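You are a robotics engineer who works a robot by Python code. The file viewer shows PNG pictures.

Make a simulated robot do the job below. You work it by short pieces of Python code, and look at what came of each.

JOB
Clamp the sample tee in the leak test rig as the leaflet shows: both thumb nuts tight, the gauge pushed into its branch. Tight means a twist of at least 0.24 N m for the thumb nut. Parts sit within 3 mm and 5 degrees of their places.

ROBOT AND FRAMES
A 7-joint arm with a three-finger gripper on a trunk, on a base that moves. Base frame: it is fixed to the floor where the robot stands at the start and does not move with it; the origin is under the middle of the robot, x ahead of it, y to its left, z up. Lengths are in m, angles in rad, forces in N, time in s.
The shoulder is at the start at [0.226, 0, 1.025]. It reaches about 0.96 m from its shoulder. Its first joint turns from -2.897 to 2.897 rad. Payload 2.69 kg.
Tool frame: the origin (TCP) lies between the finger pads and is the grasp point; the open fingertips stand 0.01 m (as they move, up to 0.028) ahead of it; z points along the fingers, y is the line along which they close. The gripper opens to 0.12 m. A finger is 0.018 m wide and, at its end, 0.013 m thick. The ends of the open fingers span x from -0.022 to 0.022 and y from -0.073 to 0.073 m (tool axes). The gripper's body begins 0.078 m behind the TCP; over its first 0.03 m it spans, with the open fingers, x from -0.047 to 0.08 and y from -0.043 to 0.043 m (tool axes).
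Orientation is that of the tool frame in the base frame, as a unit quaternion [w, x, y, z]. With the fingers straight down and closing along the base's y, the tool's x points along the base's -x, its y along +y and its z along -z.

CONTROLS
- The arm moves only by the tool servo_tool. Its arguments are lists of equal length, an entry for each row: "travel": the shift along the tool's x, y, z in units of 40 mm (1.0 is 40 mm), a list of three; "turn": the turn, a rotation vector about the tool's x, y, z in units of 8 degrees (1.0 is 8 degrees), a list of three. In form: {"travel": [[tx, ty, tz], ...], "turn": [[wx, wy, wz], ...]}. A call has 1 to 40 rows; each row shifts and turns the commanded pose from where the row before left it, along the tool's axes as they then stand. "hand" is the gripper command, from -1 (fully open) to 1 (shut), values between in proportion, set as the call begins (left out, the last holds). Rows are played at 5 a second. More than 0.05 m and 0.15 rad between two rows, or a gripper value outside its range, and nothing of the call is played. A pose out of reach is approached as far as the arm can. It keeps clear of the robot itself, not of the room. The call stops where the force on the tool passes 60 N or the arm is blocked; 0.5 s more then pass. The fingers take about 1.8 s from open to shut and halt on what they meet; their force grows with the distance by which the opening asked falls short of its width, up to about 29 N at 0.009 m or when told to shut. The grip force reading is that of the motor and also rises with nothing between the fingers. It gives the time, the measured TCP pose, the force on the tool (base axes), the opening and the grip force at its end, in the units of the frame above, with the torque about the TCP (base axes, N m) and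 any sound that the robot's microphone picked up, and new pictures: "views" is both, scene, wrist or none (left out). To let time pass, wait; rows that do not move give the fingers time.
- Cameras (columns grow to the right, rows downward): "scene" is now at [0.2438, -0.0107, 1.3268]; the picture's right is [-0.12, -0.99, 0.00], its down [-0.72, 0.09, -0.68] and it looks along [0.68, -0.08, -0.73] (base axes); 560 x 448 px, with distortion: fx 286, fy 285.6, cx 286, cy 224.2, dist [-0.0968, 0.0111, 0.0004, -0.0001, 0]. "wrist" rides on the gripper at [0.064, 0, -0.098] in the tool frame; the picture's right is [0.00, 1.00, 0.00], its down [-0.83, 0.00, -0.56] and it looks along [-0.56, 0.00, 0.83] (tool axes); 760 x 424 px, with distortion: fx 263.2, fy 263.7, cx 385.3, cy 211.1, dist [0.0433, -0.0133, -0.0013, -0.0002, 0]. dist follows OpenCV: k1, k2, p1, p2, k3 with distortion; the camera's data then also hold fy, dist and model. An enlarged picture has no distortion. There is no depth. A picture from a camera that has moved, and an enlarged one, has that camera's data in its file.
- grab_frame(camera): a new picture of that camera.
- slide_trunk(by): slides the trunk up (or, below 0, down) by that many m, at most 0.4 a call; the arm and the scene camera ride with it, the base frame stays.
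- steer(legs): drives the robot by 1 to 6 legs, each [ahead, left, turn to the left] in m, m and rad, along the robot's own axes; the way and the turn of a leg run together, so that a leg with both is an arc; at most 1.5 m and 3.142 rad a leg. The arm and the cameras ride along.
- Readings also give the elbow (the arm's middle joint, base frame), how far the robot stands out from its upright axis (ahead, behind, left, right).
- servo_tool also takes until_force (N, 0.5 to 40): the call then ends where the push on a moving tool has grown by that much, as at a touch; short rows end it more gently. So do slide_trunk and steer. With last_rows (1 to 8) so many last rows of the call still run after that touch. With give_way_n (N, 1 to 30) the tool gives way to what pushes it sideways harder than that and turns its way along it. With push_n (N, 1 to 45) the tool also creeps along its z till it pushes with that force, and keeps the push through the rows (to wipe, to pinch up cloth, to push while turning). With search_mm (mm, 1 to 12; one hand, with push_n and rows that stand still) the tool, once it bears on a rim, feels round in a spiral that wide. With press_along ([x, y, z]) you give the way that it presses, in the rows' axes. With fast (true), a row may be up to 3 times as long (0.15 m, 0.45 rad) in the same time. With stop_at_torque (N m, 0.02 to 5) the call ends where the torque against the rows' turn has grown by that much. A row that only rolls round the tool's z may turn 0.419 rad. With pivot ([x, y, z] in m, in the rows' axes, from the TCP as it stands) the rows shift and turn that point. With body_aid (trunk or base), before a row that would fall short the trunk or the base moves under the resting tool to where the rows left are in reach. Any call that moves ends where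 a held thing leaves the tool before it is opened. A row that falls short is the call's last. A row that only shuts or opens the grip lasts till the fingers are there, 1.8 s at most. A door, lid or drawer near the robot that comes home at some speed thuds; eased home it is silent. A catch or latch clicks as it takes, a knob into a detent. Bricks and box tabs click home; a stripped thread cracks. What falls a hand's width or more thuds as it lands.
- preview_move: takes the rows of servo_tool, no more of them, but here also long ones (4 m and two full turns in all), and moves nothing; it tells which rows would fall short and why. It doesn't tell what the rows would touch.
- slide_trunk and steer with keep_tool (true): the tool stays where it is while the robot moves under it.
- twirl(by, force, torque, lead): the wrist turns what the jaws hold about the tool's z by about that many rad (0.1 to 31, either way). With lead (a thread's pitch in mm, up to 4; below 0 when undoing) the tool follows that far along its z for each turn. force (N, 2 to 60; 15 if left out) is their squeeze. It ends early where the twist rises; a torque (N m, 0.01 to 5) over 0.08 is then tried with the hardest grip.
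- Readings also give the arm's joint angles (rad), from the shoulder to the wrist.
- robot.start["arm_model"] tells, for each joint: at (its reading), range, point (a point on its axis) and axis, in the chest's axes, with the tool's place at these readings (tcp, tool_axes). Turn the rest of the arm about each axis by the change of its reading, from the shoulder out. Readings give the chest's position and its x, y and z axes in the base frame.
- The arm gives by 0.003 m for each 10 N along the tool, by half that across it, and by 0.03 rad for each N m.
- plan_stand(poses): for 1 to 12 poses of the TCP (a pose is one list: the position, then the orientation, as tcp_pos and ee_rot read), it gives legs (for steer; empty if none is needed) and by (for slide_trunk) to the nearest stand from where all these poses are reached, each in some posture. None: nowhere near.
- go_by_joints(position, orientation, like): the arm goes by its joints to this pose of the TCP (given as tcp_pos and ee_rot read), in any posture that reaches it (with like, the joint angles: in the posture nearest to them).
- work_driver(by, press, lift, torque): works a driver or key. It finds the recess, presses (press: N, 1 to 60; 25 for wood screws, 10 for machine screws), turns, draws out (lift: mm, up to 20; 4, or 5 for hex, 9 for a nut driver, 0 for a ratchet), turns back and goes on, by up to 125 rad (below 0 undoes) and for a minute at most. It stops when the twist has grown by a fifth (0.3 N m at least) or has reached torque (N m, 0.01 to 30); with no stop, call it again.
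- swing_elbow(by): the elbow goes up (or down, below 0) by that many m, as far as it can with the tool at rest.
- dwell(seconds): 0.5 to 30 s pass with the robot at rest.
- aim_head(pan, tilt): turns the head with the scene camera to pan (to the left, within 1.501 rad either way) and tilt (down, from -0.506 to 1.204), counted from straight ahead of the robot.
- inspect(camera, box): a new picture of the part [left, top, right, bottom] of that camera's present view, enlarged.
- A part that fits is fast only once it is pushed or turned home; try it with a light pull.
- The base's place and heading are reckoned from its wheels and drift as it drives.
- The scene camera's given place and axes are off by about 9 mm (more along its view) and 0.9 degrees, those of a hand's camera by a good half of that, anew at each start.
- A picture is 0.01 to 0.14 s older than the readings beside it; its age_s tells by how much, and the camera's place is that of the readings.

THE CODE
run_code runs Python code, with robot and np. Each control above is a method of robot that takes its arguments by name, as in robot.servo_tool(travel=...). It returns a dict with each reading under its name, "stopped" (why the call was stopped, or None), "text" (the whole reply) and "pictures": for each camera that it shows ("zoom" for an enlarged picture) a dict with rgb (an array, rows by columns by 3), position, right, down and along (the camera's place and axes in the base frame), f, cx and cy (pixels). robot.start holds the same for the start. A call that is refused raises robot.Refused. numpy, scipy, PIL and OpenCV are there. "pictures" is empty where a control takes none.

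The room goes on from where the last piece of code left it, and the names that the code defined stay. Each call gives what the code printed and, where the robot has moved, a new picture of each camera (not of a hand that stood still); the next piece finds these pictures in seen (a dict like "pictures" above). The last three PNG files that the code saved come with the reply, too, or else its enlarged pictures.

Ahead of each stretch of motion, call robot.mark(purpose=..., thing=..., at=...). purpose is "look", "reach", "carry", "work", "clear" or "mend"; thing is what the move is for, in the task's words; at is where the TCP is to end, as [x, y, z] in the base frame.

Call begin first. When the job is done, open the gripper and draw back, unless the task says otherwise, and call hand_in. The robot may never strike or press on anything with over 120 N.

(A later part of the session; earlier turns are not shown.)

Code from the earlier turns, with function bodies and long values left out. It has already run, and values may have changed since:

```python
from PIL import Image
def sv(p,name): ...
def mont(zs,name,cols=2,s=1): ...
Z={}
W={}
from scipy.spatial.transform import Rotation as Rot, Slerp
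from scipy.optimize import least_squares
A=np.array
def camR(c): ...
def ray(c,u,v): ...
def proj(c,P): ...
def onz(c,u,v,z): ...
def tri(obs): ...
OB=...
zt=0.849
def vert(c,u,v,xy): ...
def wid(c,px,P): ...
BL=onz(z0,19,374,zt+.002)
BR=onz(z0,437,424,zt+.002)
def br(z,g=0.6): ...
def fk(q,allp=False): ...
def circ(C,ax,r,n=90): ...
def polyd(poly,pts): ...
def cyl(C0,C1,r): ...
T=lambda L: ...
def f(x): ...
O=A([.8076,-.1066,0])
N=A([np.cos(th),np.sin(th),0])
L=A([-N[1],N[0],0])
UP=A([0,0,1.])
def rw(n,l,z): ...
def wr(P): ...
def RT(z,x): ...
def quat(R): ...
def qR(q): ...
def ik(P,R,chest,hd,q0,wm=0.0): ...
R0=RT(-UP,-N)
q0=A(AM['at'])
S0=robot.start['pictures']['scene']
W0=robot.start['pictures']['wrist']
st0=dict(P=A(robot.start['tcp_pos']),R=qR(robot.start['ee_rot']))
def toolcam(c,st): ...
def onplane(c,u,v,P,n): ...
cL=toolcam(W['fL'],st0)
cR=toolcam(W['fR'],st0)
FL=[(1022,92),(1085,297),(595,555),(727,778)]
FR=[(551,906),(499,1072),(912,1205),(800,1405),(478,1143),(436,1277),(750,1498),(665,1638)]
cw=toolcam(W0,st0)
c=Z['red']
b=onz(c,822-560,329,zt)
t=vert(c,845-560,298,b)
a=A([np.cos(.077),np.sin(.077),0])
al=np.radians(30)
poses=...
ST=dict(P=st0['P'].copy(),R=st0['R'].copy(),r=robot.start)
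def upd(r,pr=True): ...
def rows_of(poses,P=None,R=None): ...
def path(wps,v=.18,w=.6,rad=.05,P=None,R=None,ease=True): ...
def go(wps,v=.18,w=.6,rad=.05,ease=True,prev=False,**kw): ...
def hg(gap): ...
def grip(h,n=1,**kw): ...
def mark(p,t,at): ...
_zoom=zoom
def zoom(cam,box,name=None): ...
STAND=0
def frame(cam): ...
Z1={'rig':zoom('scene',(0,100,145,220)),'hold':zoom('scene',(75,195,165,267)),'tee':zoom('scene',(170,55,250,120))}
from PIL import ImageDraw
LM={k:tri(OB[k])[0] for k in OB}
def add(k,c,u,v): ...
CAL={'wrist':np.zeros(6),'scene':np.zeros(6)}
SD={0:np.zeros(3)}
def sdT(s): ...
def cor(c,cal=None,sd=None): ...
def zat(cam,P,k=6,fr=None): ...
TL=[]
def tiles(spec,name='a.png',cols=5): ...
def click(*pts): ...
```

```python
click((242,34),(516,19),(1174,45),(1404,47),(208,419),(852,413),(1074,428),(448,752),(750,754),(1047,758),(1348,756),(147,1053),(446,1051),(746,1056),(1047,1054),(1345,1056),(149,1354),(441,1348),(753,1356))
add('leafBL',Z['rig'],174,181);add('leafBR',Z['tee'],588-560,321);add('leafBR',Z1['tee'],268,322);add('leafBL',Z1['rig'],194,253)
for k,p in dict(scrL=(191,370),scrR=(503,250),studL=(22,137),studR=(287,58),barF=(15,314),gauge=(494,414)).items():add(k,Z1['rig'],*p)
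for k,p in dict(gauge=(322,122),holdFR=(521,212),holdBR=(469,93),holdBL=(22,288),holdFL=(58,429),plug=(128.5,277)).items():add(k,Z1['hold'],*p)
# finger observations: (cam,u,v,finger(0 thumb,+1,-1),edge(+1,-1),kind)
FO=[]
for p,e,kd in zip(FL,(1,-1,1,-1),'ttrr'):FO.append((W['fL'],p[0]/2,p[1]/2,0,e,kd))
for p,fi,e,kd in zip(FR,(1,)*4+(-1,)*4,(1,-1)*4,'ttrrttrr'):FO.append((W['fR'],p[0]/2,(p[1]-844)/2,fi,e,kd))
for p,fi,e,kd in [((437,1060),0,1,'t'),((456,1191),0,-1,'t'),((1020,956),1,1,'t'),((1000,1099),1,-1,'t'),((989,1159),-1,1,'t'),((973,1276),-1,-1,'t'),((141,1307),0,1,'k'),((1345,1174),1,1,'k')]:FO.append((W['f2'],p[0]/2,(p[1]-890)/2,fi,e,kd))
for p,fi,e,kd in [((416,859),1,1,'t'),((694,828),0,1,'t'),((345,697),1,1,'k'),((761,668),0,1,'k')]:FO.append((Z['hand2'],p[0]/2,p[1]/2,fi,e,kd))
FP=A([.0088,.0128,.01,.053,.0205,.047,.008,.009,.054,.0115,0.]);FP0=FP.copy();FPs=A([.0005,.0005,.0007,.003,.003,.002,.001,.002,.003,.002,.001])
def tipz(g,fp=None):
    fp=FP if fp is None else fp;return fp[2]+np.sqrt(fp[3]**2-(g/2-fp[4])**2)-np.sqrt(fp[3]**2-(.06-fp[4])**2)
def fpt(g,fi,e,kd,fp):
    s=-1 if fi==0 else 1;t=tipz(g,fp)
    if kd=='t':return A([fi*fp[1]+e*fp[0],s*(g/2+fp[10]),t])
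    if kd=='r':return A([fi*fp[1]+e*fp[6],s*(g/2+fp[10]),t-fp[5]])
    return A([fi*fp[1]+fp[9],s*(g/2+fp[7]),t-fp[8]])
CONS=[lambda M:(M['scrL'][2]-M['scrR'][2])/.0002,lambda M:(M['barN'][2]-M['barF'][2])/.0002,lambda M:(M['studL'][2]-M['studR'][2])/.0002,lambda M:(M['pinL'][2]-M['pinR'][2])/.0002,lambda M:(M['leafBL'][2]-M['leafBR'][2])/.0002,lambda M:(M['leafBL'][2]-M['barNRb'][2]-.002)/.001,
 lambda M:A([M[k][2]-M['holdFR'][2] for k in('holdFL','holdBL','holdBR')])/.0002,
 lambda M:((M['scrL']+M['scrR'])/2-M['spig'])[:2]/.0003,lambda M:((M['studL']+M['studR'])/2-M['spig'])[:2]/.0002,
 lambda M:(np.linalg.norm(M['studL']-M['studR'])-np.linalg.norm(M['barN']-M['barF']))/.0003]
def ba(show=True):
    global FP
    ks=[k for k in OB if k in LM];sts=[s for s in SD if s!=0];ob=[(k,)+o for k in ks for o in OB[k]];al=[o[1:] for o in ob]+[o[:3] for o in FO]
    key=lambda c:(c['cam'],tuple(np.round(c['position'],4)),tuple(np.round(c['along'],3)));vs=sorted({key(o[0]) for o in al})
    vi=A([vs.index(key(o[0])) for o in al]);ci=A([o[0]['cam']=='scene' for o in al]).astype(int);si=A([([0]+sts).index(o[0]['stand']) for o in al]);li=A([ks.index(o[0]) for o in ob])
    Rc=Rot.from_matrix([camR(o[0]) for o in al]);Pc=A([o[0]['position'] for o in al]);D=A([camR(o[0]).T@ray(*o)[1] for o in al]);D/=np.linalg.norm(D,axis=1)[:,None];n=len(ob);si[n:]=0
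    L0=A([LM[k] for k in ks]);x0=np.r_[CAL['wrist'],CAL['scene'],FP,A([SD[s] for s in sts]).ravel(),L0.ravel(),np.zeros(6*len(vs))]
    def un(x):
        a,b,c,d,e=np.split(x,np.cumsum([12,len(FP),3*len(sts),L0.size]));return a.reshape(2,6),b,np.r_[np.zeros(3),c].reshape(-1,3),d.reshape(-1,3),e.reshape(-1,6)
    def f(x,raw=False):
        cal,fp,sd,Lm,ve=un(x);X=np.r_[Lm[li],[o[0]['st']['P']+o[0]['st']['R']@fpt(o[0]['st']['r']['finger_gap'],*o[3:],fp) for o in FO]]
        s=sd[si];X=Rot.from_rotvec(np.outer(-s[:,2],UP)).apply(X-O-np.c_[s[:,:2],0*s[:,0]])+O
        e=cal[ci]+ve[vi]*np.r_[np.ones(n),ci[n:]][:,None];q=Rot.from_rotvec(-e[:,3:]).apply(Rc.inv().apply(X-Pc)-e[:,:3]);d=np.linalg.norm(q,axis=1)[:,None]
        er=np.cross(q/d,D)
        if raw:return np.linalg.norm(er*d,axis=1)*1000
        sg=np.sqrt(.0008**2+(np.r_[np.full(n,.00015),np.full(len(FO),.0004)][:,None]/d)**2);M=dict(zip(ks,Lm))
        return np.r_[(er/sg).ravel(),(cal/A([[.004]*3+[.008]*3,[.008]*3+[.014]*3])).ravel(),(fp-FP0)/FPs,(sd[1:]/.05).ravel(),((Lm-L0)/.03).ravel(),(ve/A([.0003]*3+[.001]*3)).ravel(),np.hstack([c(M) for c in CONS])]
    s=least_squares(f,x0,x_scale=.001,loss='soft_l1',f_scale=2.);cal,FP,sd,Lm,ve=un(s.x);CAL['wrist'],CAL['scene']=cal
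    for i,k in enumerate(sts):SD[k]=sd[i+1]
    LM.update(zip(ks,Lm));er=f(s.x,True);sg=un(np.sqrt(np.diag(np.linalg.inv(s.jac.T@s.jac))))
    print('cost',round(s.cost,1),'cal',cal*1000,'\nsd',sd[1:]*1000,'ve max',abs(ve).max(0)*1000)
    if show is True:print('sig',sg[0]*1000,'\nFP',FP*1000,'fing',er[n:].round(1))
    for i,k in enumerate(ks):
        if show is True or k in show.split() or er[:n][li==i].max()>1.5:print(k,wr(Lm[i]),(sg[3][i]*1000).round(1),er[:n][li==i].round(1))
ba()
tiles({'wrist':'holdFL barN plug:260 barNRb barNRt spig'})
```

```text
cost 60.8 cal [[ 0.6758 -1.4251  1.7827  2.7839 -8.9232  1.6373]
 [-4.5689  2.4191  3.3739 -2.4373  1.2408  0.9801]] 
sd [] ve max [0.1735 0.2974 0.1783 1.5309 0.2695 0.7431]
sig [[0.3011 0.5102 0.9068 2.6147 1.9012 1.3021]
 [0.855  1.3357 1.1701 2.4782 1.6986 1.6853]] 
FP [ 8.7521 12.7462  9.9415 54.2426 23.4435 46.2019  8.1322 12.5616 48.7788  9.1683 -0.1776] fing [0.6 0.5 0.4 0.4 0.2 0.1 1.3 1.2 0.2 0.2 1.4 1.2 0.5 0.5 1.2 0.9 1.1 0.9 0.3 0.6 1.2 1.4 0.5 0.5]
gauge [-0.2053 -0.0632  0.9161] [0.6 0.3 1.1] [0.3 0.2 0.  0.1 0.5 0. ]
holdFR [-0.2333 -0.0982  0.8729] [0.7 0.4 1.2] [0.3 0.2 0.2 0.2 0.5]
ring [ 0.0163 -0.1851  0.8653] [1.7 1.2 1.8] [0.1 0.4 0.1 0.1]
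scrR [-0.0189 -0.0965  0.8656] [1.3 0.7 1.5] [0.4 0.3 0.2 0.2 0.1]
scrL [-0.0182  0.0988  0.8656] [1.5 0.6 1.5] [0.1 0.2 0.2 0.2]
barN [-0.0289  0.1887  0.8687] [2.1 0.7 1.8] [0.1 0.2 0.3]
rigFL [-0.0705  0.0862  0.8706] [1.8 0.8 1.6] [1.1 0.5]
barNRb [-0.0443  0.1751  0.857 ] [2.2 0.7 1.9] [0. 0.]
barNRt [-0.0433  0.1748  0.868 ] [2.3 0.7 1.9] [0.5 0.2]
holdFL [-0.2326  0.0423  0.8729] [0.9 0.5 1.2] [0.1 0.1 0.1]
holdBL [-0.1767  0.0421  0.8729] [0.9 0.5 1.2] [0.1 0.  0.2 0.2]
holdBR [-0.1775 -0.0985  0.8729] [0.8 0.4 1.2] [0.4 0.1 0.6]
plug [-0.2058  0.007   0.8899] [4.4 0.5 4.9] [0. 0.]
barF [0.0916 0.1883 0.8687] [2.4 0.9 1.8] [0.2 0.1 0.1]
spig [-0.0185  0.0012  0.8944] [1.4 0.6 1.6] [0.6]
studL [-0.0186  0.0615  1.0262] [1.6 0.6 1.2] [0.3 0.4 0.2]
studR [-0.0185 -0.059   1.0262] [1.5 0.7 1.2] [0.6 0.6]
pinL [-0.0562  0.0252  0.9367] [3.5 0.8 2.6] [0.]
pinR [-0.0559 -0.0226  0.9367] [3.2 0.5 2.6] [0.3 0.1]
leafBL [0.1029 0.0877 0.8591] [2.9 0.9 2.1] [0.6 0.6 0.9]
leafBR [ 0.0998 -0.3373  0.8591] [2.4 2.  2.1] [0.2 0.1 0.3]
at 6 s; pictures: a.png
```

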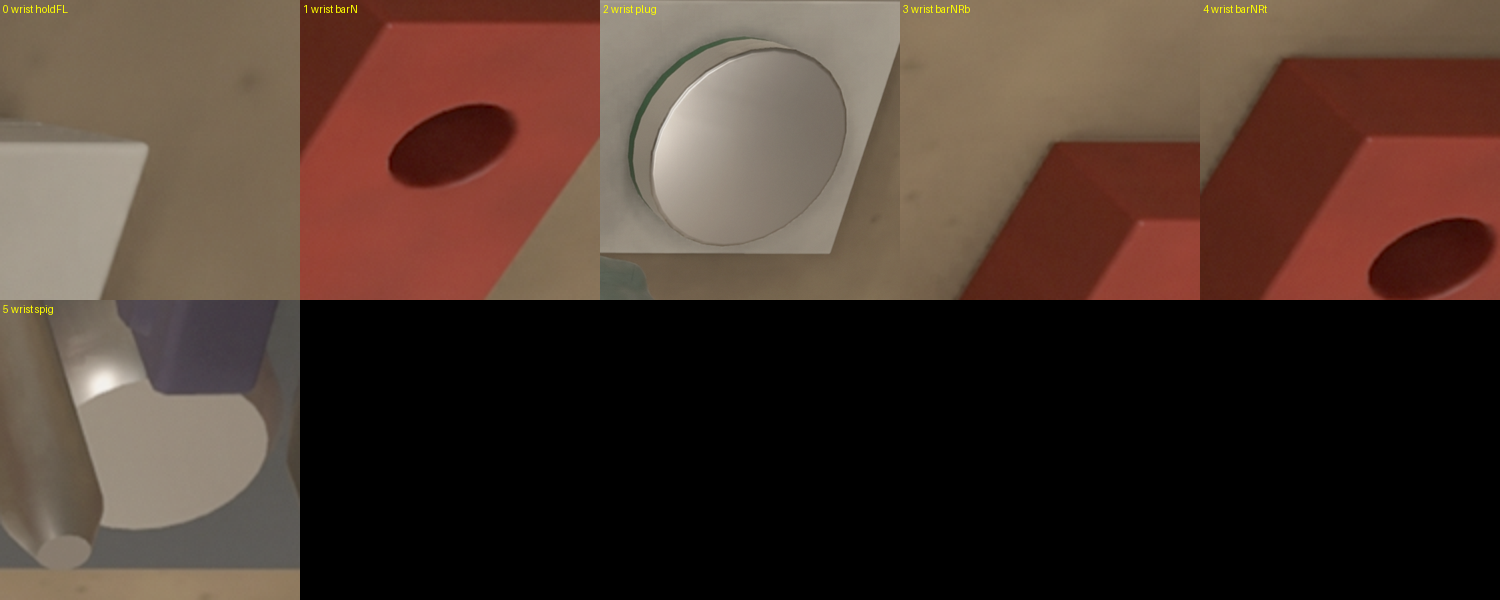

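```python
click((150,144),(452,146),(748.5,146.5),(1056,141),(1368,137),(161,453))
FP=np.r_[FP,.001];FP0=np.r_[FP0,.001];FPs=np.r_[FPs,.003];FPs[7]=.005;FPs[8]=.006
def fpt(g,fi,e,kd,fp):
    s=-1 if fi==0 else 1;t=tipz(g,fp)
    if kd=='t':return A([fi*fp[1]+e*fp[0],s*(g/2+fp[10]),t])
    if kd=='r':return A([fi*fp[1]+e*fp[6],s*(g/2+fp[11]),t-fp[5]])
    return A([fi*fp[1]+fp[9],s*(g/2+fp[7]),t-fp[8]])
ba()
P=LM['ring'].copy();P[2]=.945
go([rw(-.08,-.178,.98),(P,R0)])
tiles({'wrist':'scrR scrL ring:240 leafBR spig:150 pinR pinL studR','scene':'spig studR pinL pinR'})
```

```text
cost 36.5 cal [[ 0.6391 -2.1257  0.2069 -1.2864 -8.8379  2.0039]
 [-4.1025  3.6399  2.3148  0.4206  0.265   0.5109]] 
sd [] ve max [0.1925 0.2643 0.1059 1.0967 0.5947 0.9835]
sig [[0.2593 0.5155 0.9081 2.5148 1.6134 1.2477]
 [0.8121 1.278  1.1262 2.3768 1.6371 1.5184]] 
FP [ 8.8416 12.9286  9.8526 54.1469 23.1248 45.7732  8.345  12.744  49.7298  9.934  -0.0271  2.2461] fing [0.3 0.3 0.5 0.6 0.4 0.6 0.4 0.3 0.6 0.5 0.4 0.1 0.3 0.4 1.  0.6 0.8 0.6 0.5 0.6 0.8 1.  0.4 0.4]
gauge [-0.2064 -0.0631  0.9178] [0.6 0.3 1.1] [0.2 0.3 0.  0.1 0.4 0.1]
holdFR [-0.2342 -0.0981  0.8745] [0.6 0.4 1.1] [0.3 0.1 0.1 0.2 0.5]
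ring [ 0.0145 -0.1846  0.868 ] [1.5 1.1 1.6] [0.1 0.3 0.1 0. ]
scrR [-0.0208 -0.0963  0.8685] [1.1 0.6 1.3] [0.4 0.4 0.2 0.1 0.2]
scrL [-0.0204  0.0986  0.8685] [1.3 0.5 1.3] [0.1 0.1 0.3 0.1]
barN [-0.0305  0.1883  0.8714] [1.3 0.6 1.3] [0.2 0.1 0.3 0.1]
rigFL [-0.0723  0.086   0.8733] [1.6 0.7 1.5] [1.1 0.4]
barNRb [-0.0463  0.1746  0.8599] [1.2 0.6 1.3] [0.1 0.2 0.1]
barNRt [-0.0466  0.1741  0.8715] [1.2 0.6 1.3] [0.6 0.4 0.1]
holdFL [-0.2335  0.0422  0.8745] [0.7 0.4 1.1] [0.1 0.1 0.2 0. ]
holdBL [-0.1776  0.0421  0.8745] [0.8 0.4 1.1] [0.1 0.  0.1 0.1]
holdBR [-0.1784 -0.0984  0.8745] [0.7 0.4 1.1] [0.4 0.1 0.5]
plug [-0.2072  0.0067  0.8918] [0.8 0.4 1.3] [0.2 0.2 0.1]
barF [0.0897 0.1882 0.8714] [1.5 0.8 1.3] [0.1 0.1 0.1]
spig [-0.0207  0.0013  0.8979] [1.2 0.5 1.3] [0.9 0.3]
studL [-0.0208  0.0614  1.0284] [1.4 0.5 1.1] [0.2 0.4 0.2]
studR [-0.0207 -0.0587  1.0284] [1.3 0.6 1.1] [0.5 0.6]
pinL [-0.0571  0.0254  0.9382] [3.4 0.8 2.6] [0.]
pinR [-0.0567 -0.0225  0.9382] [3.1 0.5 2.6] [0.2 0.1]
leafBL [0.101  0.0876 0.8619] [2.3 0.8 1.6] [0.6 0.5 0.8]
leafBR [ 0.0982 -0.3363  0.8619] [2.  1.7 1.6] [0.1 0.2 0.1]
t 7.9 stop None P [ 0.7639 -0.2856  0.9462] rig [ 0.0166 -0.1835  0.9462] q [-0.002, 0.163, 0.987, -0.003] 
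  F [0.7, 1.0, -0.5] T [0.04, -0.03, 0.01] gap 0.0661 0.2 J [-0.152, 1.857, 1.538, 1.234, 1.306, 1.693, 2.365] ch [0.1267, 0.0009, 1.0229]
   {"joints allow a turn about the tool's z of": [0.524, -5.411]}
at 8 s; pictures: scene, wrist, a.png
```

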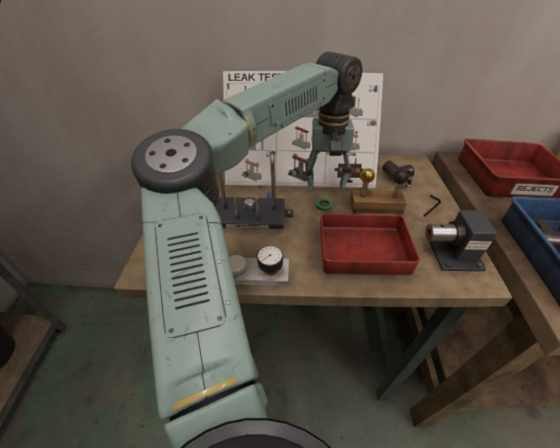

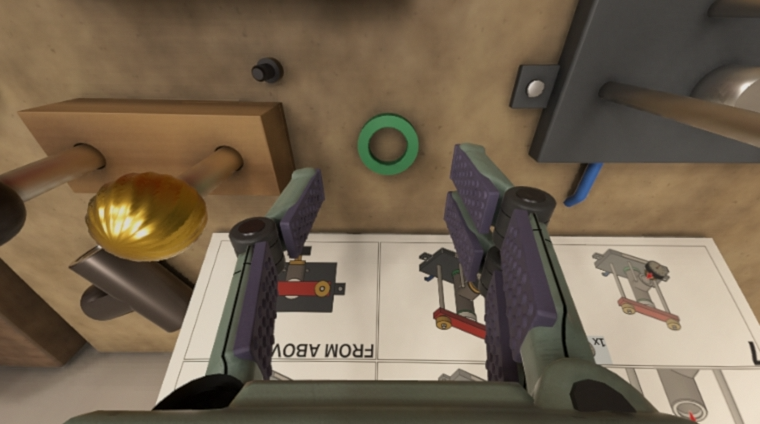

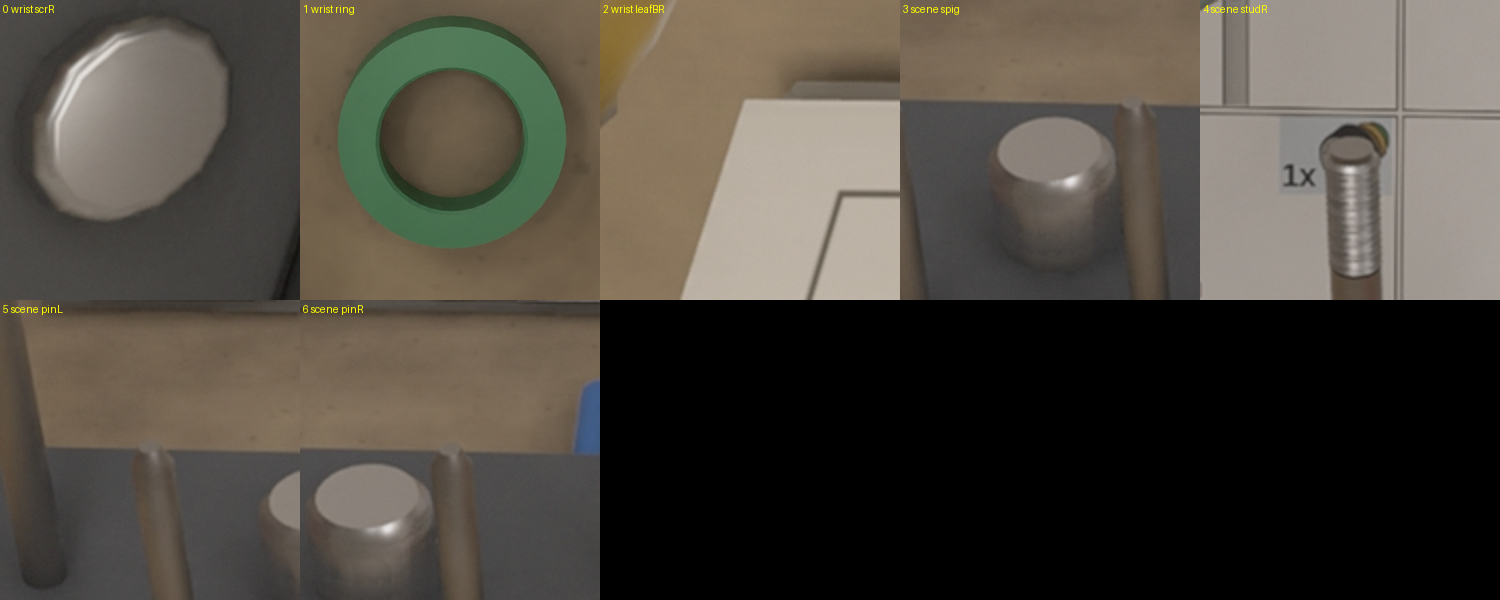

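```python
def tpx(x,y):
    for k,z,u0,v0,s,x0,y0 in TL:
        if x0<=x<x0+300 and y0<=y<y0+300:return k,z,u0+(x-x0+.5)*s-.5,v0+(y-y0+.5)*s-.5
def fitc(P):
    P=A(P);s=np.linalg.lstsq(np.c_[2*P[:,:2],np.ones(len(P))],(P[:,:2]**2).sum(1),rcond=None)[0];return A([s[0],s[1],P[:,2].mean()]),np.sqrt(s[2]+s[0]**2+s[1]**2)
def clickc(*pts):
    t=[tpx(*p) for p in pts];k,z=t[0][:2];C,r=fitc([onz(cor(z),a[2],a[3],LM[k][2]) for a in t]);add(k,z,*proj(cor(z),C)[0]);print(k,'dia',round(2*r,4))
click((143,123),(743,98),(1050,149),(1350,150),(151,447),(451,450))
clickc((452,27),(452,249),(338,138),(566,138))
ba();print(ST['r']['elbow'],wr(ST['r']['elbow']),tipz(.066),tipz(.042))
```

```text
ring dia 0.0414
cost 42.4 cal [[ 0.6313 -1.7903  0.0225  1.5623 -8.8105  2.2007]
 [-3.9877  1.9755  2.5132 -3.6457 -0.0021  1.1897]] 
sd [] ve max [0.228  0.3008 0.149  1.0673 0.5934 0.6922]
sig [[0.2366 0.4934 0.907  2.1682 1.4462 1.1156]
 [0.7358 1.1479 1.0669 1.9181 1.361  1.3848]] 
FP [ 8.8539 12.9272  9.8791 54.0799 22.9213 45.9518  8.3323 12.8186 49.8495  9.8654  0.06    2.242 ] fing [0.3 0.4 0.5 0.6 0.5 0.6 0.4 0.3 0.6 0.5 0.4 0.1 0.3 0.4 0.9 0.6 0.8 0.6 0.4 0.5 0.9 1.1 0.3 0.2]
gauge [-0.207  -0.0631  0.9177] [0.5 0.3 1. ] [0.3 0.3 0.  0.1 0.4 0.1]
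holdFR [-0.2349 -0.098   0.8746] [0.5 0.3 1.1] [0.4 0.1 0.1 0.2 0.6]
ring [ 0.0138 -0.1845  0.8672] [0.7 0.4 1.2] [0.2 0.4 0.3 0.3 0.1]
scrR [-0.022  -0.0964  0.868 ] [0.6 0.4 1.1] [0.4 0.2 0.4 0.2 0.1 0.2]
scrL [-0.0213  0.0984  0.868 ] [1.  0.5 1.1] [0.1 0.1 0.3 0.2]
barN [-0.0315  0.188   0.8709] [1.1 0.5 1.2] [0.2 0.1 0.3 0.1]
rigFL [-0.0731  0.0859  0.8729] [1.5 0.7 1.4] [1.1 0.4]
barNRb [-0.0475  0.1742  0.8597] [1.  0.5 1.2] [0.  0.2 0.2]
barNRt [-0.0475  0.1739  0.8711] [1.  0.5 1.2] [0.7 0.3 0.1]
holdFL [-0.2342  0.0422  0.8746] [0.6 0.4 1.1] [0.2 0.1 0.1 0. ]
holdBL [-0.1784  0.042   0.8746] [0.7 0.4 1.1] [0.2 0.  0.1 0.1]
holdBR [-0.1792 -0.0983  0.8746] [0.6 0.4 1.1] [0.4 0.1 0.7]
plug [-0.2079  0.0066  0.892 ] [0.7 0.4 1.3] [0.2 0.2 0.1]
barF [0.0884 0.1877 0.8709] [1.3 0.7 1.2] [0.3 0.1 0.2]
spig [-0.0217  0.0011  0.8975] [0.8 0.4 1.1] [0.9 0.4 0. ]
studL [-0.0216  0.0611  1.028 ] [1.  0.5 1. ] [0.2 0.4 0.2]
studR [-0.0218 -0.0588  1.028 ] [0.9 0.5 1. ] [0.6 0.6 0.1]
pinL [-0.0578  0.0252  0.9381] [2.9 0.6 2.3] [0.2 0.2]
pinR [-0.0578 -0.0226  0.9381] [2.7 0.4 2.3] [0.3 0.1 0.2]
leafBL [0.0973 0.0867 0.8628] [1.8 0.7 1.3] [0.6 0.5 0.9]
leafBR [ 0.0928 -0.3347  0.8628] [0.9 1.1 1.3] [0.8 0.7 0.2 0.2]
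[0.5735, 0.0153, 1.127] [-0.261   0.0395  1.127 ] 0.023643989671107937 0.024557316415803512
at 8 s; pictures: none, as the robot has not moved
```

```python
P=LM['ring'].copy();P[2]=.896;print(wr(P),quat(R0))
go([(P,R0)],v=.12,hand=hg(.056))
P[2]=.8845
go([(P,R0)],v=.01,until_force=3,ease=False)
fr=frame('scene');a=zat('scene',LM['ring'],6,fr);b=zoom('wrist',(240,120,530,290));mont([br(a),br(b)],'a.png',2,1.2)
```

```text
[ 0.0138 -0.1845  0.896 ] [np.float64(-0.0), np.float64(0.16418684656886295), np.float64(0.9864292571764955), np.float64(-0.0)]
t 9.1 stop None P [ 0.761  -0.2845  0.8969] rig [ 0.0135 -0.1834  0.8969] q [0.004, 0.167, 0.986, -0.002] 
  F [-0.1, 1.0, 0.3] T [0.0, 0.03, 0.02] gap 0.0559 0.1 J [-0.18, 1.796, 1.576, 1.316, 1.354, 1.614, 2.337] ch [0.1267, 0.0009, 1.0229]
   {"joints allow a turn about the tool's z of": [0.524, -5.411]}
t 11.1 stop stopped in row 7: the force on the tool changed by as much as was asked; the commanded pose now lies on the row's line, as far along as the tool got P [ 0.7594 -0.2861  0.8874] rig [ 0.0125 -0.1854  0.8874] q [-0.001, 0.163, 0.987, 0.002] 
  F [0.8, 0.5, 0.6] T [-0.08, -0.01, 0.0] gap 0.0559 0.0 J [-0.171, 1.787, 1.588, 1.311, 1.36, 1.614, 2.328] ch [0.1266, 0.0009, 1.0229]
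   {"joints allow a turn about the tool's z of": [0.698, -5.411], 'stopped in row 7': "the force on the tool changed by as much as was asked; the commanded pose now lies on the row's line, as far along as the tool got"}
at 11 s; pictures: scene, wrist, a.png
```

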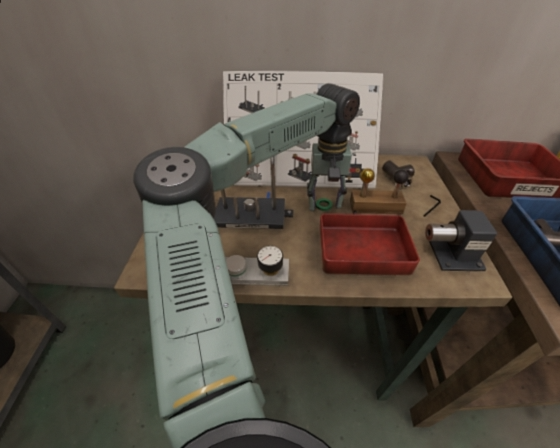

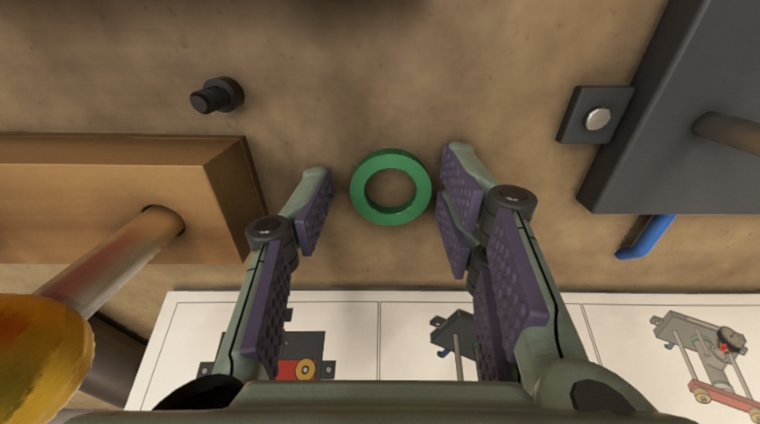

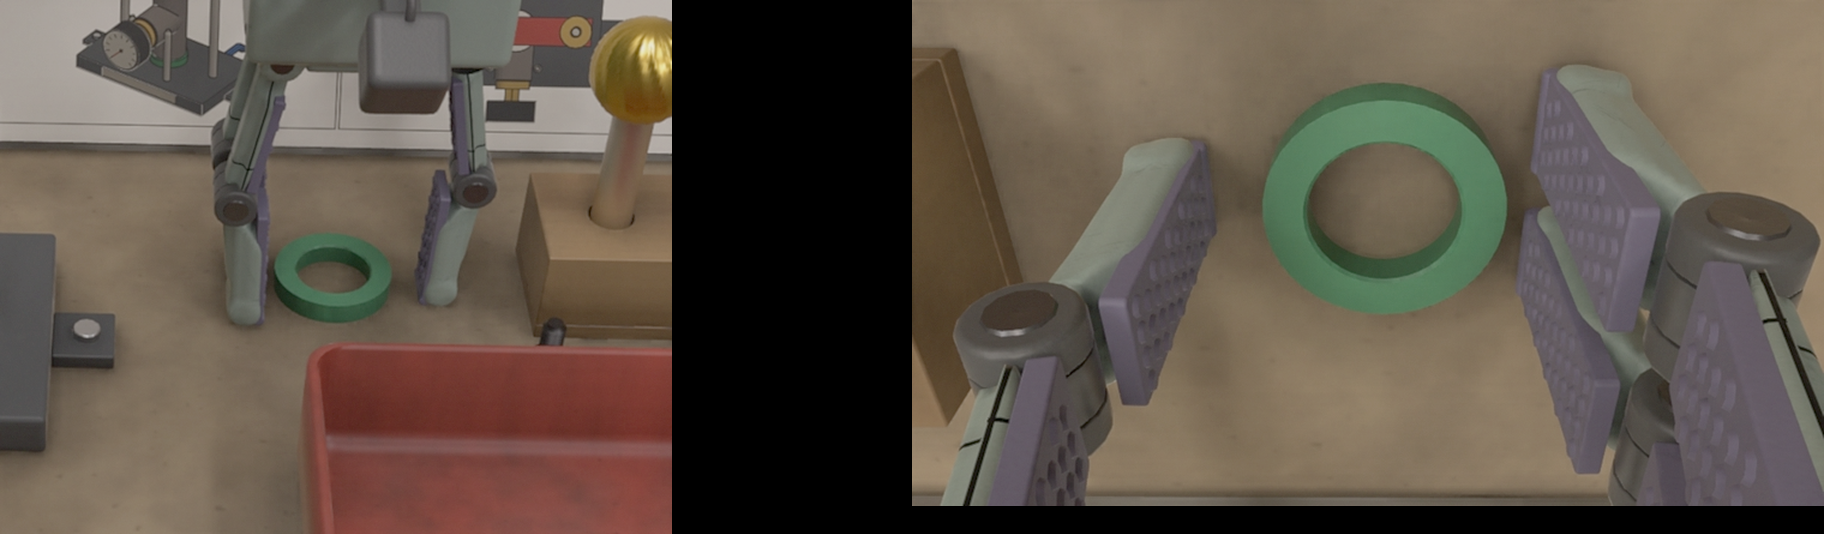

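```python
for p,fi,e,kd in [((1206,145),0,1,'t'),((1217,231),0,-1,'t'),((1541,75),1,1,'t'),((1532,169),1,-1,'t'),((1524,212),-1,1,'t'),((1517,290),-1,-1,'t'),((1020,309),0,1,'k'),((1748,216),1,1,'k')]:FO.append((b,(p[0]-912)/1.2,p[1]/1.2,fi,e,kd))
for p,fi,e,kd in [((262,323),1,1,'t'),((419,303),0,1,'t'),((236,210),1,1,'k'),((475,192),0,1,'k')]:FO.append((a,p[0]/1.2,p[1]/1.2,fi,e,kd))
tiles({'wrist':'scrR:100 ring:320 leafBR leafBL'})
for z in (W0,W['f2'],b):print(toolcam(z,z.get('st',st0))['position'],Rot.from_matrix(camR(toolcam(z,z.get('st',st0)))).as_rotvec())
for z in (W['fL'],W['f2'],b):
    r=z['st']['r'];p,R=fk(A(r['joint angles']));print(p+r['chest position']-z['st']['P'],Rot.from_matrix(R@z['st']['R'].T).as_rotvec())
```

```text
[ 0.0645  0.0002 -0.0985] [-0.4623 -0.4587  1.5158]
[ 0.0635 -0.0003 -0.0996] [-0.4629 -0.4607  1.5173]
[ 0.0641 -0.0015 -0.0966] [-0.4627 -0.4637  1.5193]
[ 0.0007  0.0013 -0.0018] [0.0013 0.0033 0.0006]
[ 0.0012  0.0009 -0.0022] [ 0.0008  0.0002 -0.0021]
[ 0.0007  0.0007 -0.0018] [ 0.0008 -0.0018 -0.0012]
at 11 s; pictures: a.png
```

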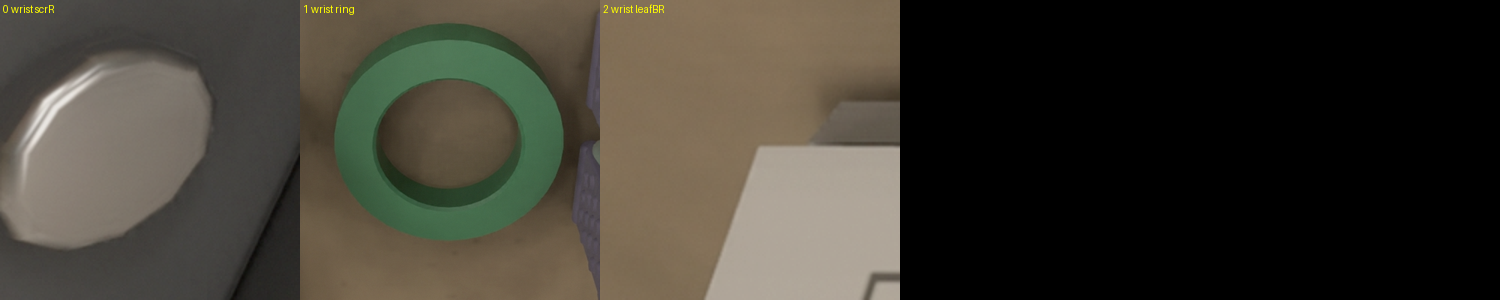

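```python
click((116,155),(757,145));clickc((449,40),(449,241),(334,140),(564,140))
MP=A([.064,0,-.098]);MR=RT([-.556,0,.831],[0,1,0])
def setpose(c,mode):
    if c['cam']!='wrist':return c
    if 'giv' not in c:c['giv']=(c['position'].copy(),Rot.from_matrix(camR(c)).as_matrix())
    p1,R1=c['giv'];p2,R2=c['st']['P']+c['st']['R']@MP,c['st']['R']@MR
    c['position']=p1+(p2-p1)*mode;c['right'],c['down'],c['along']=(R1@Rot.from_rotvec(Rot.from_matrix(R1.T@R2).as_rotvec()*mode).as_matrix()).T;return c
FO=[(setpose(dict(o[0]),1),)+o[1:] for o in FO]
for m in(0,.5,1):
    for k in OB:
        for o in OB[k]:setpose(o[0],m)
    print('mode',m);ba('ring spig barNRb')
for o in OB['ring']:
    c=o[0]
    if c['cam']=='wrist':print(c['st']['R'].T@(c['giv'][0]-c['position'])*1000,Rot.from_matrix(camR(c).T@c['giv'][1]).as_rotvec()*1000)
for i in range(3):c=frame('wrist');print(c['position'],c['along'])
```

```text
ring dia 0.0413
mode 0
cost 37.0 cal [[ 0.9189 -1.6714 -0.8552  3.4035 -7.8186  0.1344]
 [-3.7921  3.4168  2.3848 -2.3876 -1.0723  0.0448]] 
sd [] ve max [0.1825 0.4482 0.3593 1.1696 1.0107 0.6931]
ring [ 0.0136 -0.1841  0.8668] [0.5 0.3 1.1] [0.1 0.3 0.3 0.4 0.1 0.1]
barNRb [-0.0489  0.1747  0.8596] [0.9 0.5 1.1] [0.2 0.2 0.2]
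spig [-0.0223  0.0017  0.8971] [0.7 0.4 1. ] [0.9 0.5 0.1]
mode 0.5
cost 30.6 cal [[ 0.51   -1.8067 -0.8779  1.8433 -4.9291 -1.5016]
 [-3.393   4.1909  2.7551 -0.8112 -2.0858 -0.1792]] 
sd [] ve max [0.2328 0.2636 0.2574 1.1264 0.6655 0.7429]
ring [ 0.0142 -0.1836  0.8667] [0.5 0.3 1.1] [0.1 0.4 0.3 0.3 0.1 0.1]
barNRb [-0.049   0.1748  0.8602] [0.9 0.5 1.1] [0.1 0.2 0.2]
spig [-0.0223  0.0021  0.8974] [0.6 0.4 1. ] [0.9 0.5 0.1]
mode 1
cost 34.9 cal [[ 0.1116 -1.9663 -0.9182  0.1336 -2.1205 -3.0257]
 [-3.0117  4.9793  3.1491  0.7492 -3.0666 -0.323 ]] 
sd [] ve max [0.365  0.6995 0.1944 1.1369 0.6691 0.8064]
ring [ 0.0146 -0.1831  0.8668] [0.6 0.3 1.1] [0.1 0.5 0.4 0.3 0.2 0.1]
barNRb [-0.0491  0.1749  0.8609] [0.9 0.5 1.1] [0.  0.2 0.2]
spig [-0.0223  0.0024  0.8978] [0.7 0.4 1. ] [0.9 0.5 0.1]
[ 0.5031  0.2    -0.5292] [ 1.3344  3.7666 -4.4898]
[-0.5199 -0.2695 -1.5915] [-0.1676  2.4322 -3.1176]
[ 1.8351 -1.663   1.8038] [-2.1035  2.5546 -1.7262]
[ 0.0594 -1.4612  1.3618] [-1.7733 -0.1653 -1.4633]
[ 0.6984 -0.2673  0.9842] [ 0.5268 -0.1758 -0.8315]
[ 0.6984 -0.2673  0.9842] [ 0.5268 -0.1758 -0.8315]
[ 0.6984 -0.2673  0.9842] [ 0.5268 -0.1758 -0.8315]
at 11 s; pictures: none, as the robot has not moved
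```

```python
import inspect as _i
VE={}
def vkey(c):
    p=c['giv'][0] if 'giv' in c else c['position'];return (c['cam'],)+tuple(np.round(p,4))
def zoom(cam,box,name=None):
    z=_zoom(cam,[float(b) for b in box],name);z['cam']=cam;z['st']=dict(ST);z['stand']=STAND;return setpose(z,.5)
def frame(cam):
    z=robot.grab_frame(camera=cam)['pictures'][cam];z['cam']=cam;z['st']=dict(ST);z['stand']=STAND;return setpose(z,.5)
for k in OB:
    for o in OB[k]:setpose(o[0],.5)
def cor(c,ve=True):
    e=CAL[c['cam']]+(VE.get(vkey(c),0) if ve else 0);R=Rot.from_matrix(camR(c)).as_matrix();d=dict(c);p=c['position']+R@e[:3];R=R@Rot.from_rotvec(e[3:]).as_matrix()
    Rs,ts=sdT(SD[c['stand']]);R=Rs@R;d['position']=Rs@p+ts;d['right'],d['down'],d['along']=R.T;return d
def tcam(c):
    e=CAL['wrist'];d=dict(c);d['position']=MP+MR@e[:3];d['right'],d['down'],d['along']=(MR@Rot.from_rotvec(e[3:]).as_matrix()).T;return d
def vtcp(c=None):
    c=c or frame('wrist');w=cor(c);t=tcam(c);R=camR(w)@camR(t).T;return w['position']-R@t['position'],R
FPs[2]=.002
CONS.append(lambda M:(M['barNRb'][2]-.86)/.0008)
def ba(show=''):
    global FP
    ks=[k for k in OB if k in LM];sts=[s for s in SD if s!=0];ob=[(k,)+o for k in ks for o in OB[k]];al=[o[1:] for o in ob]+[o[:3] for o in FO]
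    vs=sorted({vkey(o[0]) for o in al})
    vi=A([vs.index(vkey(o[0])) for o in al]);ci=A([o[0]['cam']=='scene' for o in al]).astype(int);si=A([([0]+sts).index(o[0]['stand']) for o in al]);li=A([ks.index(o[0]) for o in ob])
    Rc=Rot.from_matrix([camR(o[0]) for o in al]).inv();Pc=A([o[0]['position'] for o in al]);D=A([camR(o[0]).T@ray(*o)[1] for o in al]);D/=np.linalg.norm(D,axis=1)[:,None];n=len(ob);si[n:]=0
    L0=A([LM[k] for k in ks]);x0=np.r_[CAL['wrist'],CAL['scene'],FP,A([SD[s] for s in sts]).ravel(),L0.ravel(),A([VE.get(v,np.zeros(6)) for v in vs]).ravel()]
    def un(x):
        a,b,c,d,e=np.split(x,np.cumsum([12,len(FP),3*len(sts),L0.size]));return a.reshape(2,6),b,np.r_[np.zeros(3),c].reshape(-1,3),d.reshape(-1,3),e.reshape(-1,6)
    def f(x,raw=False):
        cal,fp,sd,Lm,ve=un(x);X=np.r_[Lm[li],[o[0]['st']['P']+o[0]['st']['R']@fpt(o[0]['st']['r']['finger_gap'],*o[3:],fp) for o in FO]]
        s=sd[si];X=Rot.from_rotvec(np.outer(-s[:,2],UP)).apply(X-O-np.c_[s[:,:2],0*s[:,0]])+O
        e=cal[ci]+ve[vi]*np.r_[np.ones(n),ci[n:]][:,None];q=Rot.from_rotvec(-e[:,3:]).apply(Rc.apply(X-Pc)-e[:,:3]);d=np.linalg.norm(q,axis=1)[:,None]
        er=np.cross(q/d,D)
        if raw:return np.linalg.norm(er*d,axis=1)*1000
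        sg=np.sqrt(.0008**2+(np.r_[np.full(n,.00015),.0004+.0007*ci[n:]][:,None]/d)**2);M=dict(zip(ks,Lm))
        return np.r_[(er/sg).ravel(),(cal/A([[.004]*3+[.008]*3,[.008]*3+[.014]*3])).ravel(),(fp-FP0)/FPs,(tipz(.045,fp)-.0272)/.0005,(sd[1:]/.05).ravel(),((Lm-L0)/.03).ravel(),(ve/A([.0006]*3+[.0013]*3)).ravel(),np.hstack([c(M) for c in CONS])]
    s=least_squares(f,x0,x_scale=.001,loss='soft_l1',f_scale=2.,ftol=1e-5);cal,FP,sd,Lm,ve=un(s.x);CAL['wrist'],CAL['scene']=cal;VE.update(zip(vs,ve))
    for i,k in enumerate(sts):SD[k]=sd[i+1]
    LM.update(zip(ks,Lm));er=f(s.x,True);sg=un(np.sqrt(np.diag(np.linalg.inv(s.jac.T@s.jac))))
    print('cost',round(s.cost,1),'cal',(cal*1000).round(1).tolist(),'\nsd',(sd[1:]*1000).round(1).tolist(),'ve max',(abs(ve).max(0)*1000).round(1))
    if show is True:print('sig',sg[0]*1000,'\nFP',FP*1000,'fing',er[n:].round(1))
    for i,k in enumerate(ks):
        if show is True or k in show.split() or er[:n][li==i].max()>1.5:print(k,wr(Lm[i]),(sg[3][i]*1000).round(1),er[:n][li==i].round(1))
ba(True)
p,R=vtcp();print(wr(p),wr(ST['P']),'ring in tool',R.T@(LM['ring']-p))
t=tpx(449,40);e=onz(cor(t[1]),*t[2:],LM['ring'][2]);t=tpx(449,23);print(e,vert(cor(t[1]),*t[2:],e))
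```

```text
cost 24.7 cal [[0.4, -1.7, -0.7, 1.6, -4.3, -1.5], [-3.5, 3.7, 2.7, -1.3, -1.9, -0.6]] 
sd [] ve max [0.4 0.6 0.5 0.9 0.6 1.1]
sig [[0.2463 0.4347 0.7303 2.1827 1.6532 1.2064]
 [0.9385 1.2715 1.1857 1.952  1.5143 1.5872]] 
FP [ 8.7336 12.8989  9.5084 53.635  20.1769 46.0393  8.3181 12.6167 50.9603 11.0182  0.164   1.8868] fing [0.3 0.2 0.1 0.3 0.  0.  0.2 0.1 0.1 0.2 0.2 0.1 0.2 0.2 0.1 0.2 0.2 0.3 0.2 0.4 0.3 0.5 1.1 0.8 0.  0.3 0.5 0.2 0.3 0.2 0.4 0.1 0.4 0.5 0.4 0.7]
gauge [-0.2073 -0.0626  0.9174] [0.6 0.4 0.8] [0.2 0.  0.  0.1 0.3 0.1]
holdFR [-0.2351 -0.0975  0.8743] [0.6 0.4 0.9] [0.2 0.3 0.1 0.3 0.6]
ring [ 0.0145 -0.1835  0.8665] [0.7 0.5 1. ] [0.1 0.4 0.3 0.2 0.1 0.1]
scrR [-0.0221 -0.0952  0.8678] [0.6 0.4 0.8] [0.3 0.4 0.3 0.1 0.2 0.  0.1]
scrL [-0.0219  0.0994  0.8679] [1.  0.5 0.8] [0.1 0.1 0.3 0.2]
barN [-0.0327  0.1888  0.8713] [1.1 0.6 0.9] [0.2 0.1 0.2 0.1]
rigFL [-0.0739  0.0867  0.873 ] [1.5 0.8 1.2] [1.  0.4]
barNRb [-0.0487  0.175   0.86  ] [1.  0.6 0.7] [0.  0.2 0.2]
barNRt [-0.0487  0.1747  0.8714] [1.1 0.6 0.9] [0.7 0.3 0.1]
holdFL [-0.2348  0.0427  0.8743] [0.7 0.5 0.9] [0.2 0.1 0.1 0.1]
holdBL [-0.1789  0.0426  0.8743] [0.7 0.5 0.9] [0.2 0.  0.1 0.1]
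holdBR [-0.1794 -0.0977  0.8743] [0.6 0.4 0.9] [0.4 0.1 0.6]
plug [-0.2084  0.0072  0.8916] [0.7 0.5 1.1] [0.1 0.2 0.1]
barF [0.0872 0.1889 0.8713] [1.3 0.8 0.9] [0.2 0.1 0.1]
spig [-0.0221  0.0022  0.8973] [0.8 0.5 0.9] [0.9 0.4 0.1]
studL [-0.0221  0.0622  1.0278] [1.  0.5 0.8] [0.2 0.2 0.1]
studR [-0.022  -0.0578  1.0278] [0.9 0.5 0.8] [0.5 0.5 0.1]
pinL [-0.0584  0.0261  0.938 ] [2.9 0.6 2.2] [0.2 0.2]
pinR [-0.0583 -0.0218  0.938 ] [2.7 0.5 2.1] [0.3 0.1 0.2]
leafBL [0.0967 0.088  0.863 ] [1.7 0.7 1. ] [0.6 0.4 0.9]
leafBR [ 0.0937 -0.3337  0.8631] [0.9 1.1 1. ] [0.3 0.4 0.2 0.1 0. ]
[ 0.0126 -0.1861  0.8872] [ 0.0125 -0.1854  0.8874] ring in tool [-0.0019  0.0025  0.0207]
[ 0.7419 -0.2783  0.8665] [ 0.7419 -0.2782  0.8584]
at 11 s; pictures: none, as the robot has not moved
```

```python
go([(ST['P']+.0019*N+.0025*L+.001*UP,ST['R'])],hand=hg(.034));grip(hg(.034),3)
b=zoom('wrist',(240,120,530,290));mont([br(b)],'a.png',1,1.2)
```

```text
t 12.1 stop None P [ 0.7621 -0.2851  0.8874] rig [ 0.0148 -0.1836  0.8874] q [-0.001, 0.163, 0.987, 0.001] 
  F [-0.1, 0.2, 0.9] T [0.0, -0.03, 0.0] gap 0.0412 17.4 J [-0.171, 1.785, 1.587, 1.3, 1.36, 1.614, 2.337] ch [0.1267, 0.0009, 1.0229]
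   {"joints allow a turn about the tool's z of": [0.524, -5.411]}
t 12.8 stop None P [ 0.7621 -0.2852  0.8874] rig [ 0.0148 -0.1837  0.8874] q [-0.001, 0.164, 0.986, 0.001] 
  F [-0.2, -0.5, -0.2] T [-0.04, -0.01, 0.0] gap 0.0412 17.5 J [-0.171, 1.787, 1.587, 1.3, 1.36, 1.614, 2.337] ch [0.1267, 0.0009, 1.0229]
   {'mean force': [0.21, -0.07, -0.13], "joints allow a turn about the tool's z of": [0.524, -5.411]}
at 13 s; pictures: scene, wrist, a.png
```

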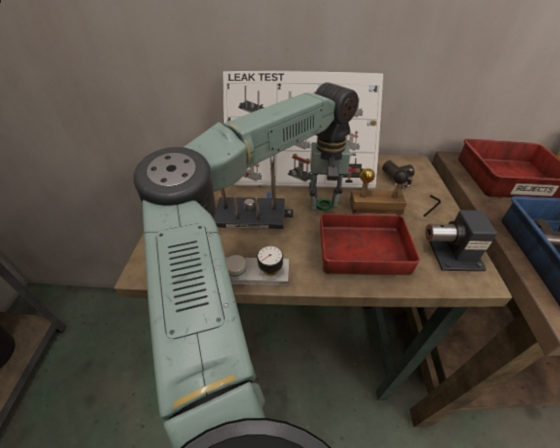

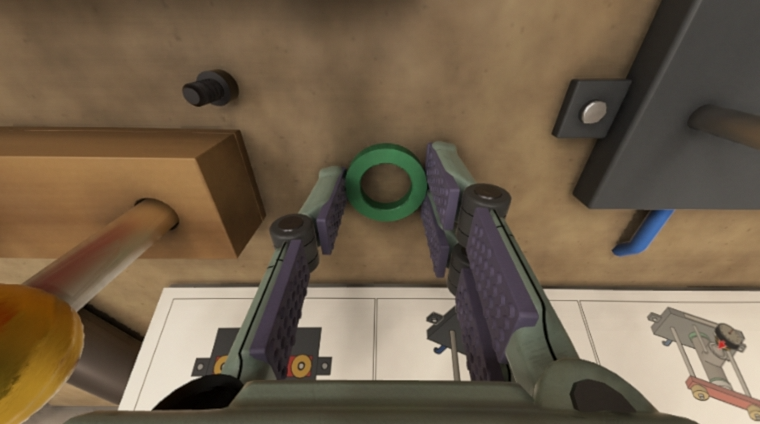

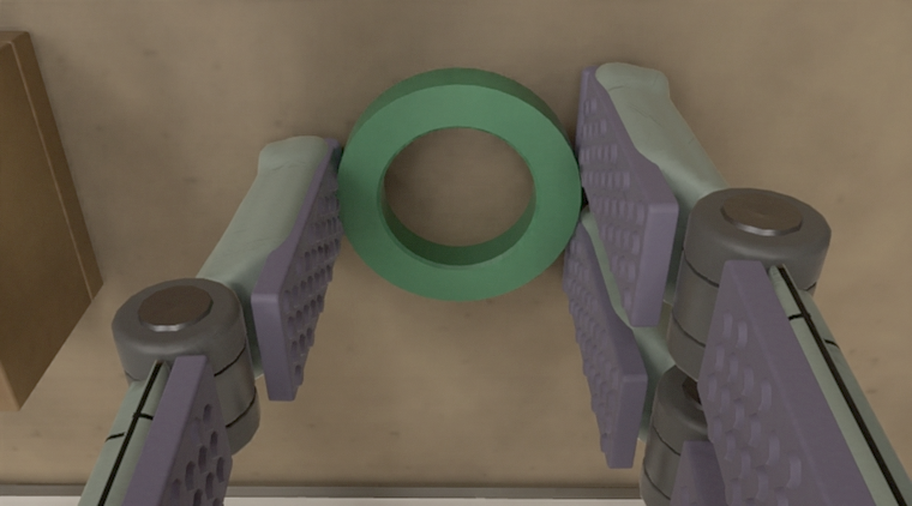

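```python
SP=LM['spig'].copy()
def atz(P,z):return A([P[0],P[1],z])
mark('carry','green seal ring',atz(SP,.903))
wp=[atz(ST['P'],.93),rw(0,-.14,1.08),atz(SP,1.08),(atz(SP,.95),R0)]
r=go(wp,prev=True)
if 'every row is in reach' in r['text']:
    go(wp);print(wr(ST['r']['elbow']))
    b=zoom('wrist',(290,110,480,240));tiles({'wrist':'scrR scrL pinL:150 pinR:150 leafBL leafBR'},cols=6);a=zat('scene',SP+.02*UP,5);mont([br(a),br(b)],'b.png',2,1.2)
```

```text
14 rows: every row is in reach
t 16.0 stop None P [ 0.7876 -0.0982  0.9497] rig [-0.0216  0.0015  0.9497] q [-0.001, 0.164, 0.986, 0.001] 
  F [0.0, -0.2, 0.0] T [-0.03, 0.0, -0.03] gap 0.041 16.0 J [-0.565, 1.841, 1.464, 1.419, 1.318, 1.716, 2.583] ch [0.1256, 0.0007, 1.0241]
   {"joints allow a turn about the tool's z of": [0.349, -5.585]}
[-0.3407  0.1599  1.1226]
at 16 s; pictures: scene, wrist, a.png, b.png
```

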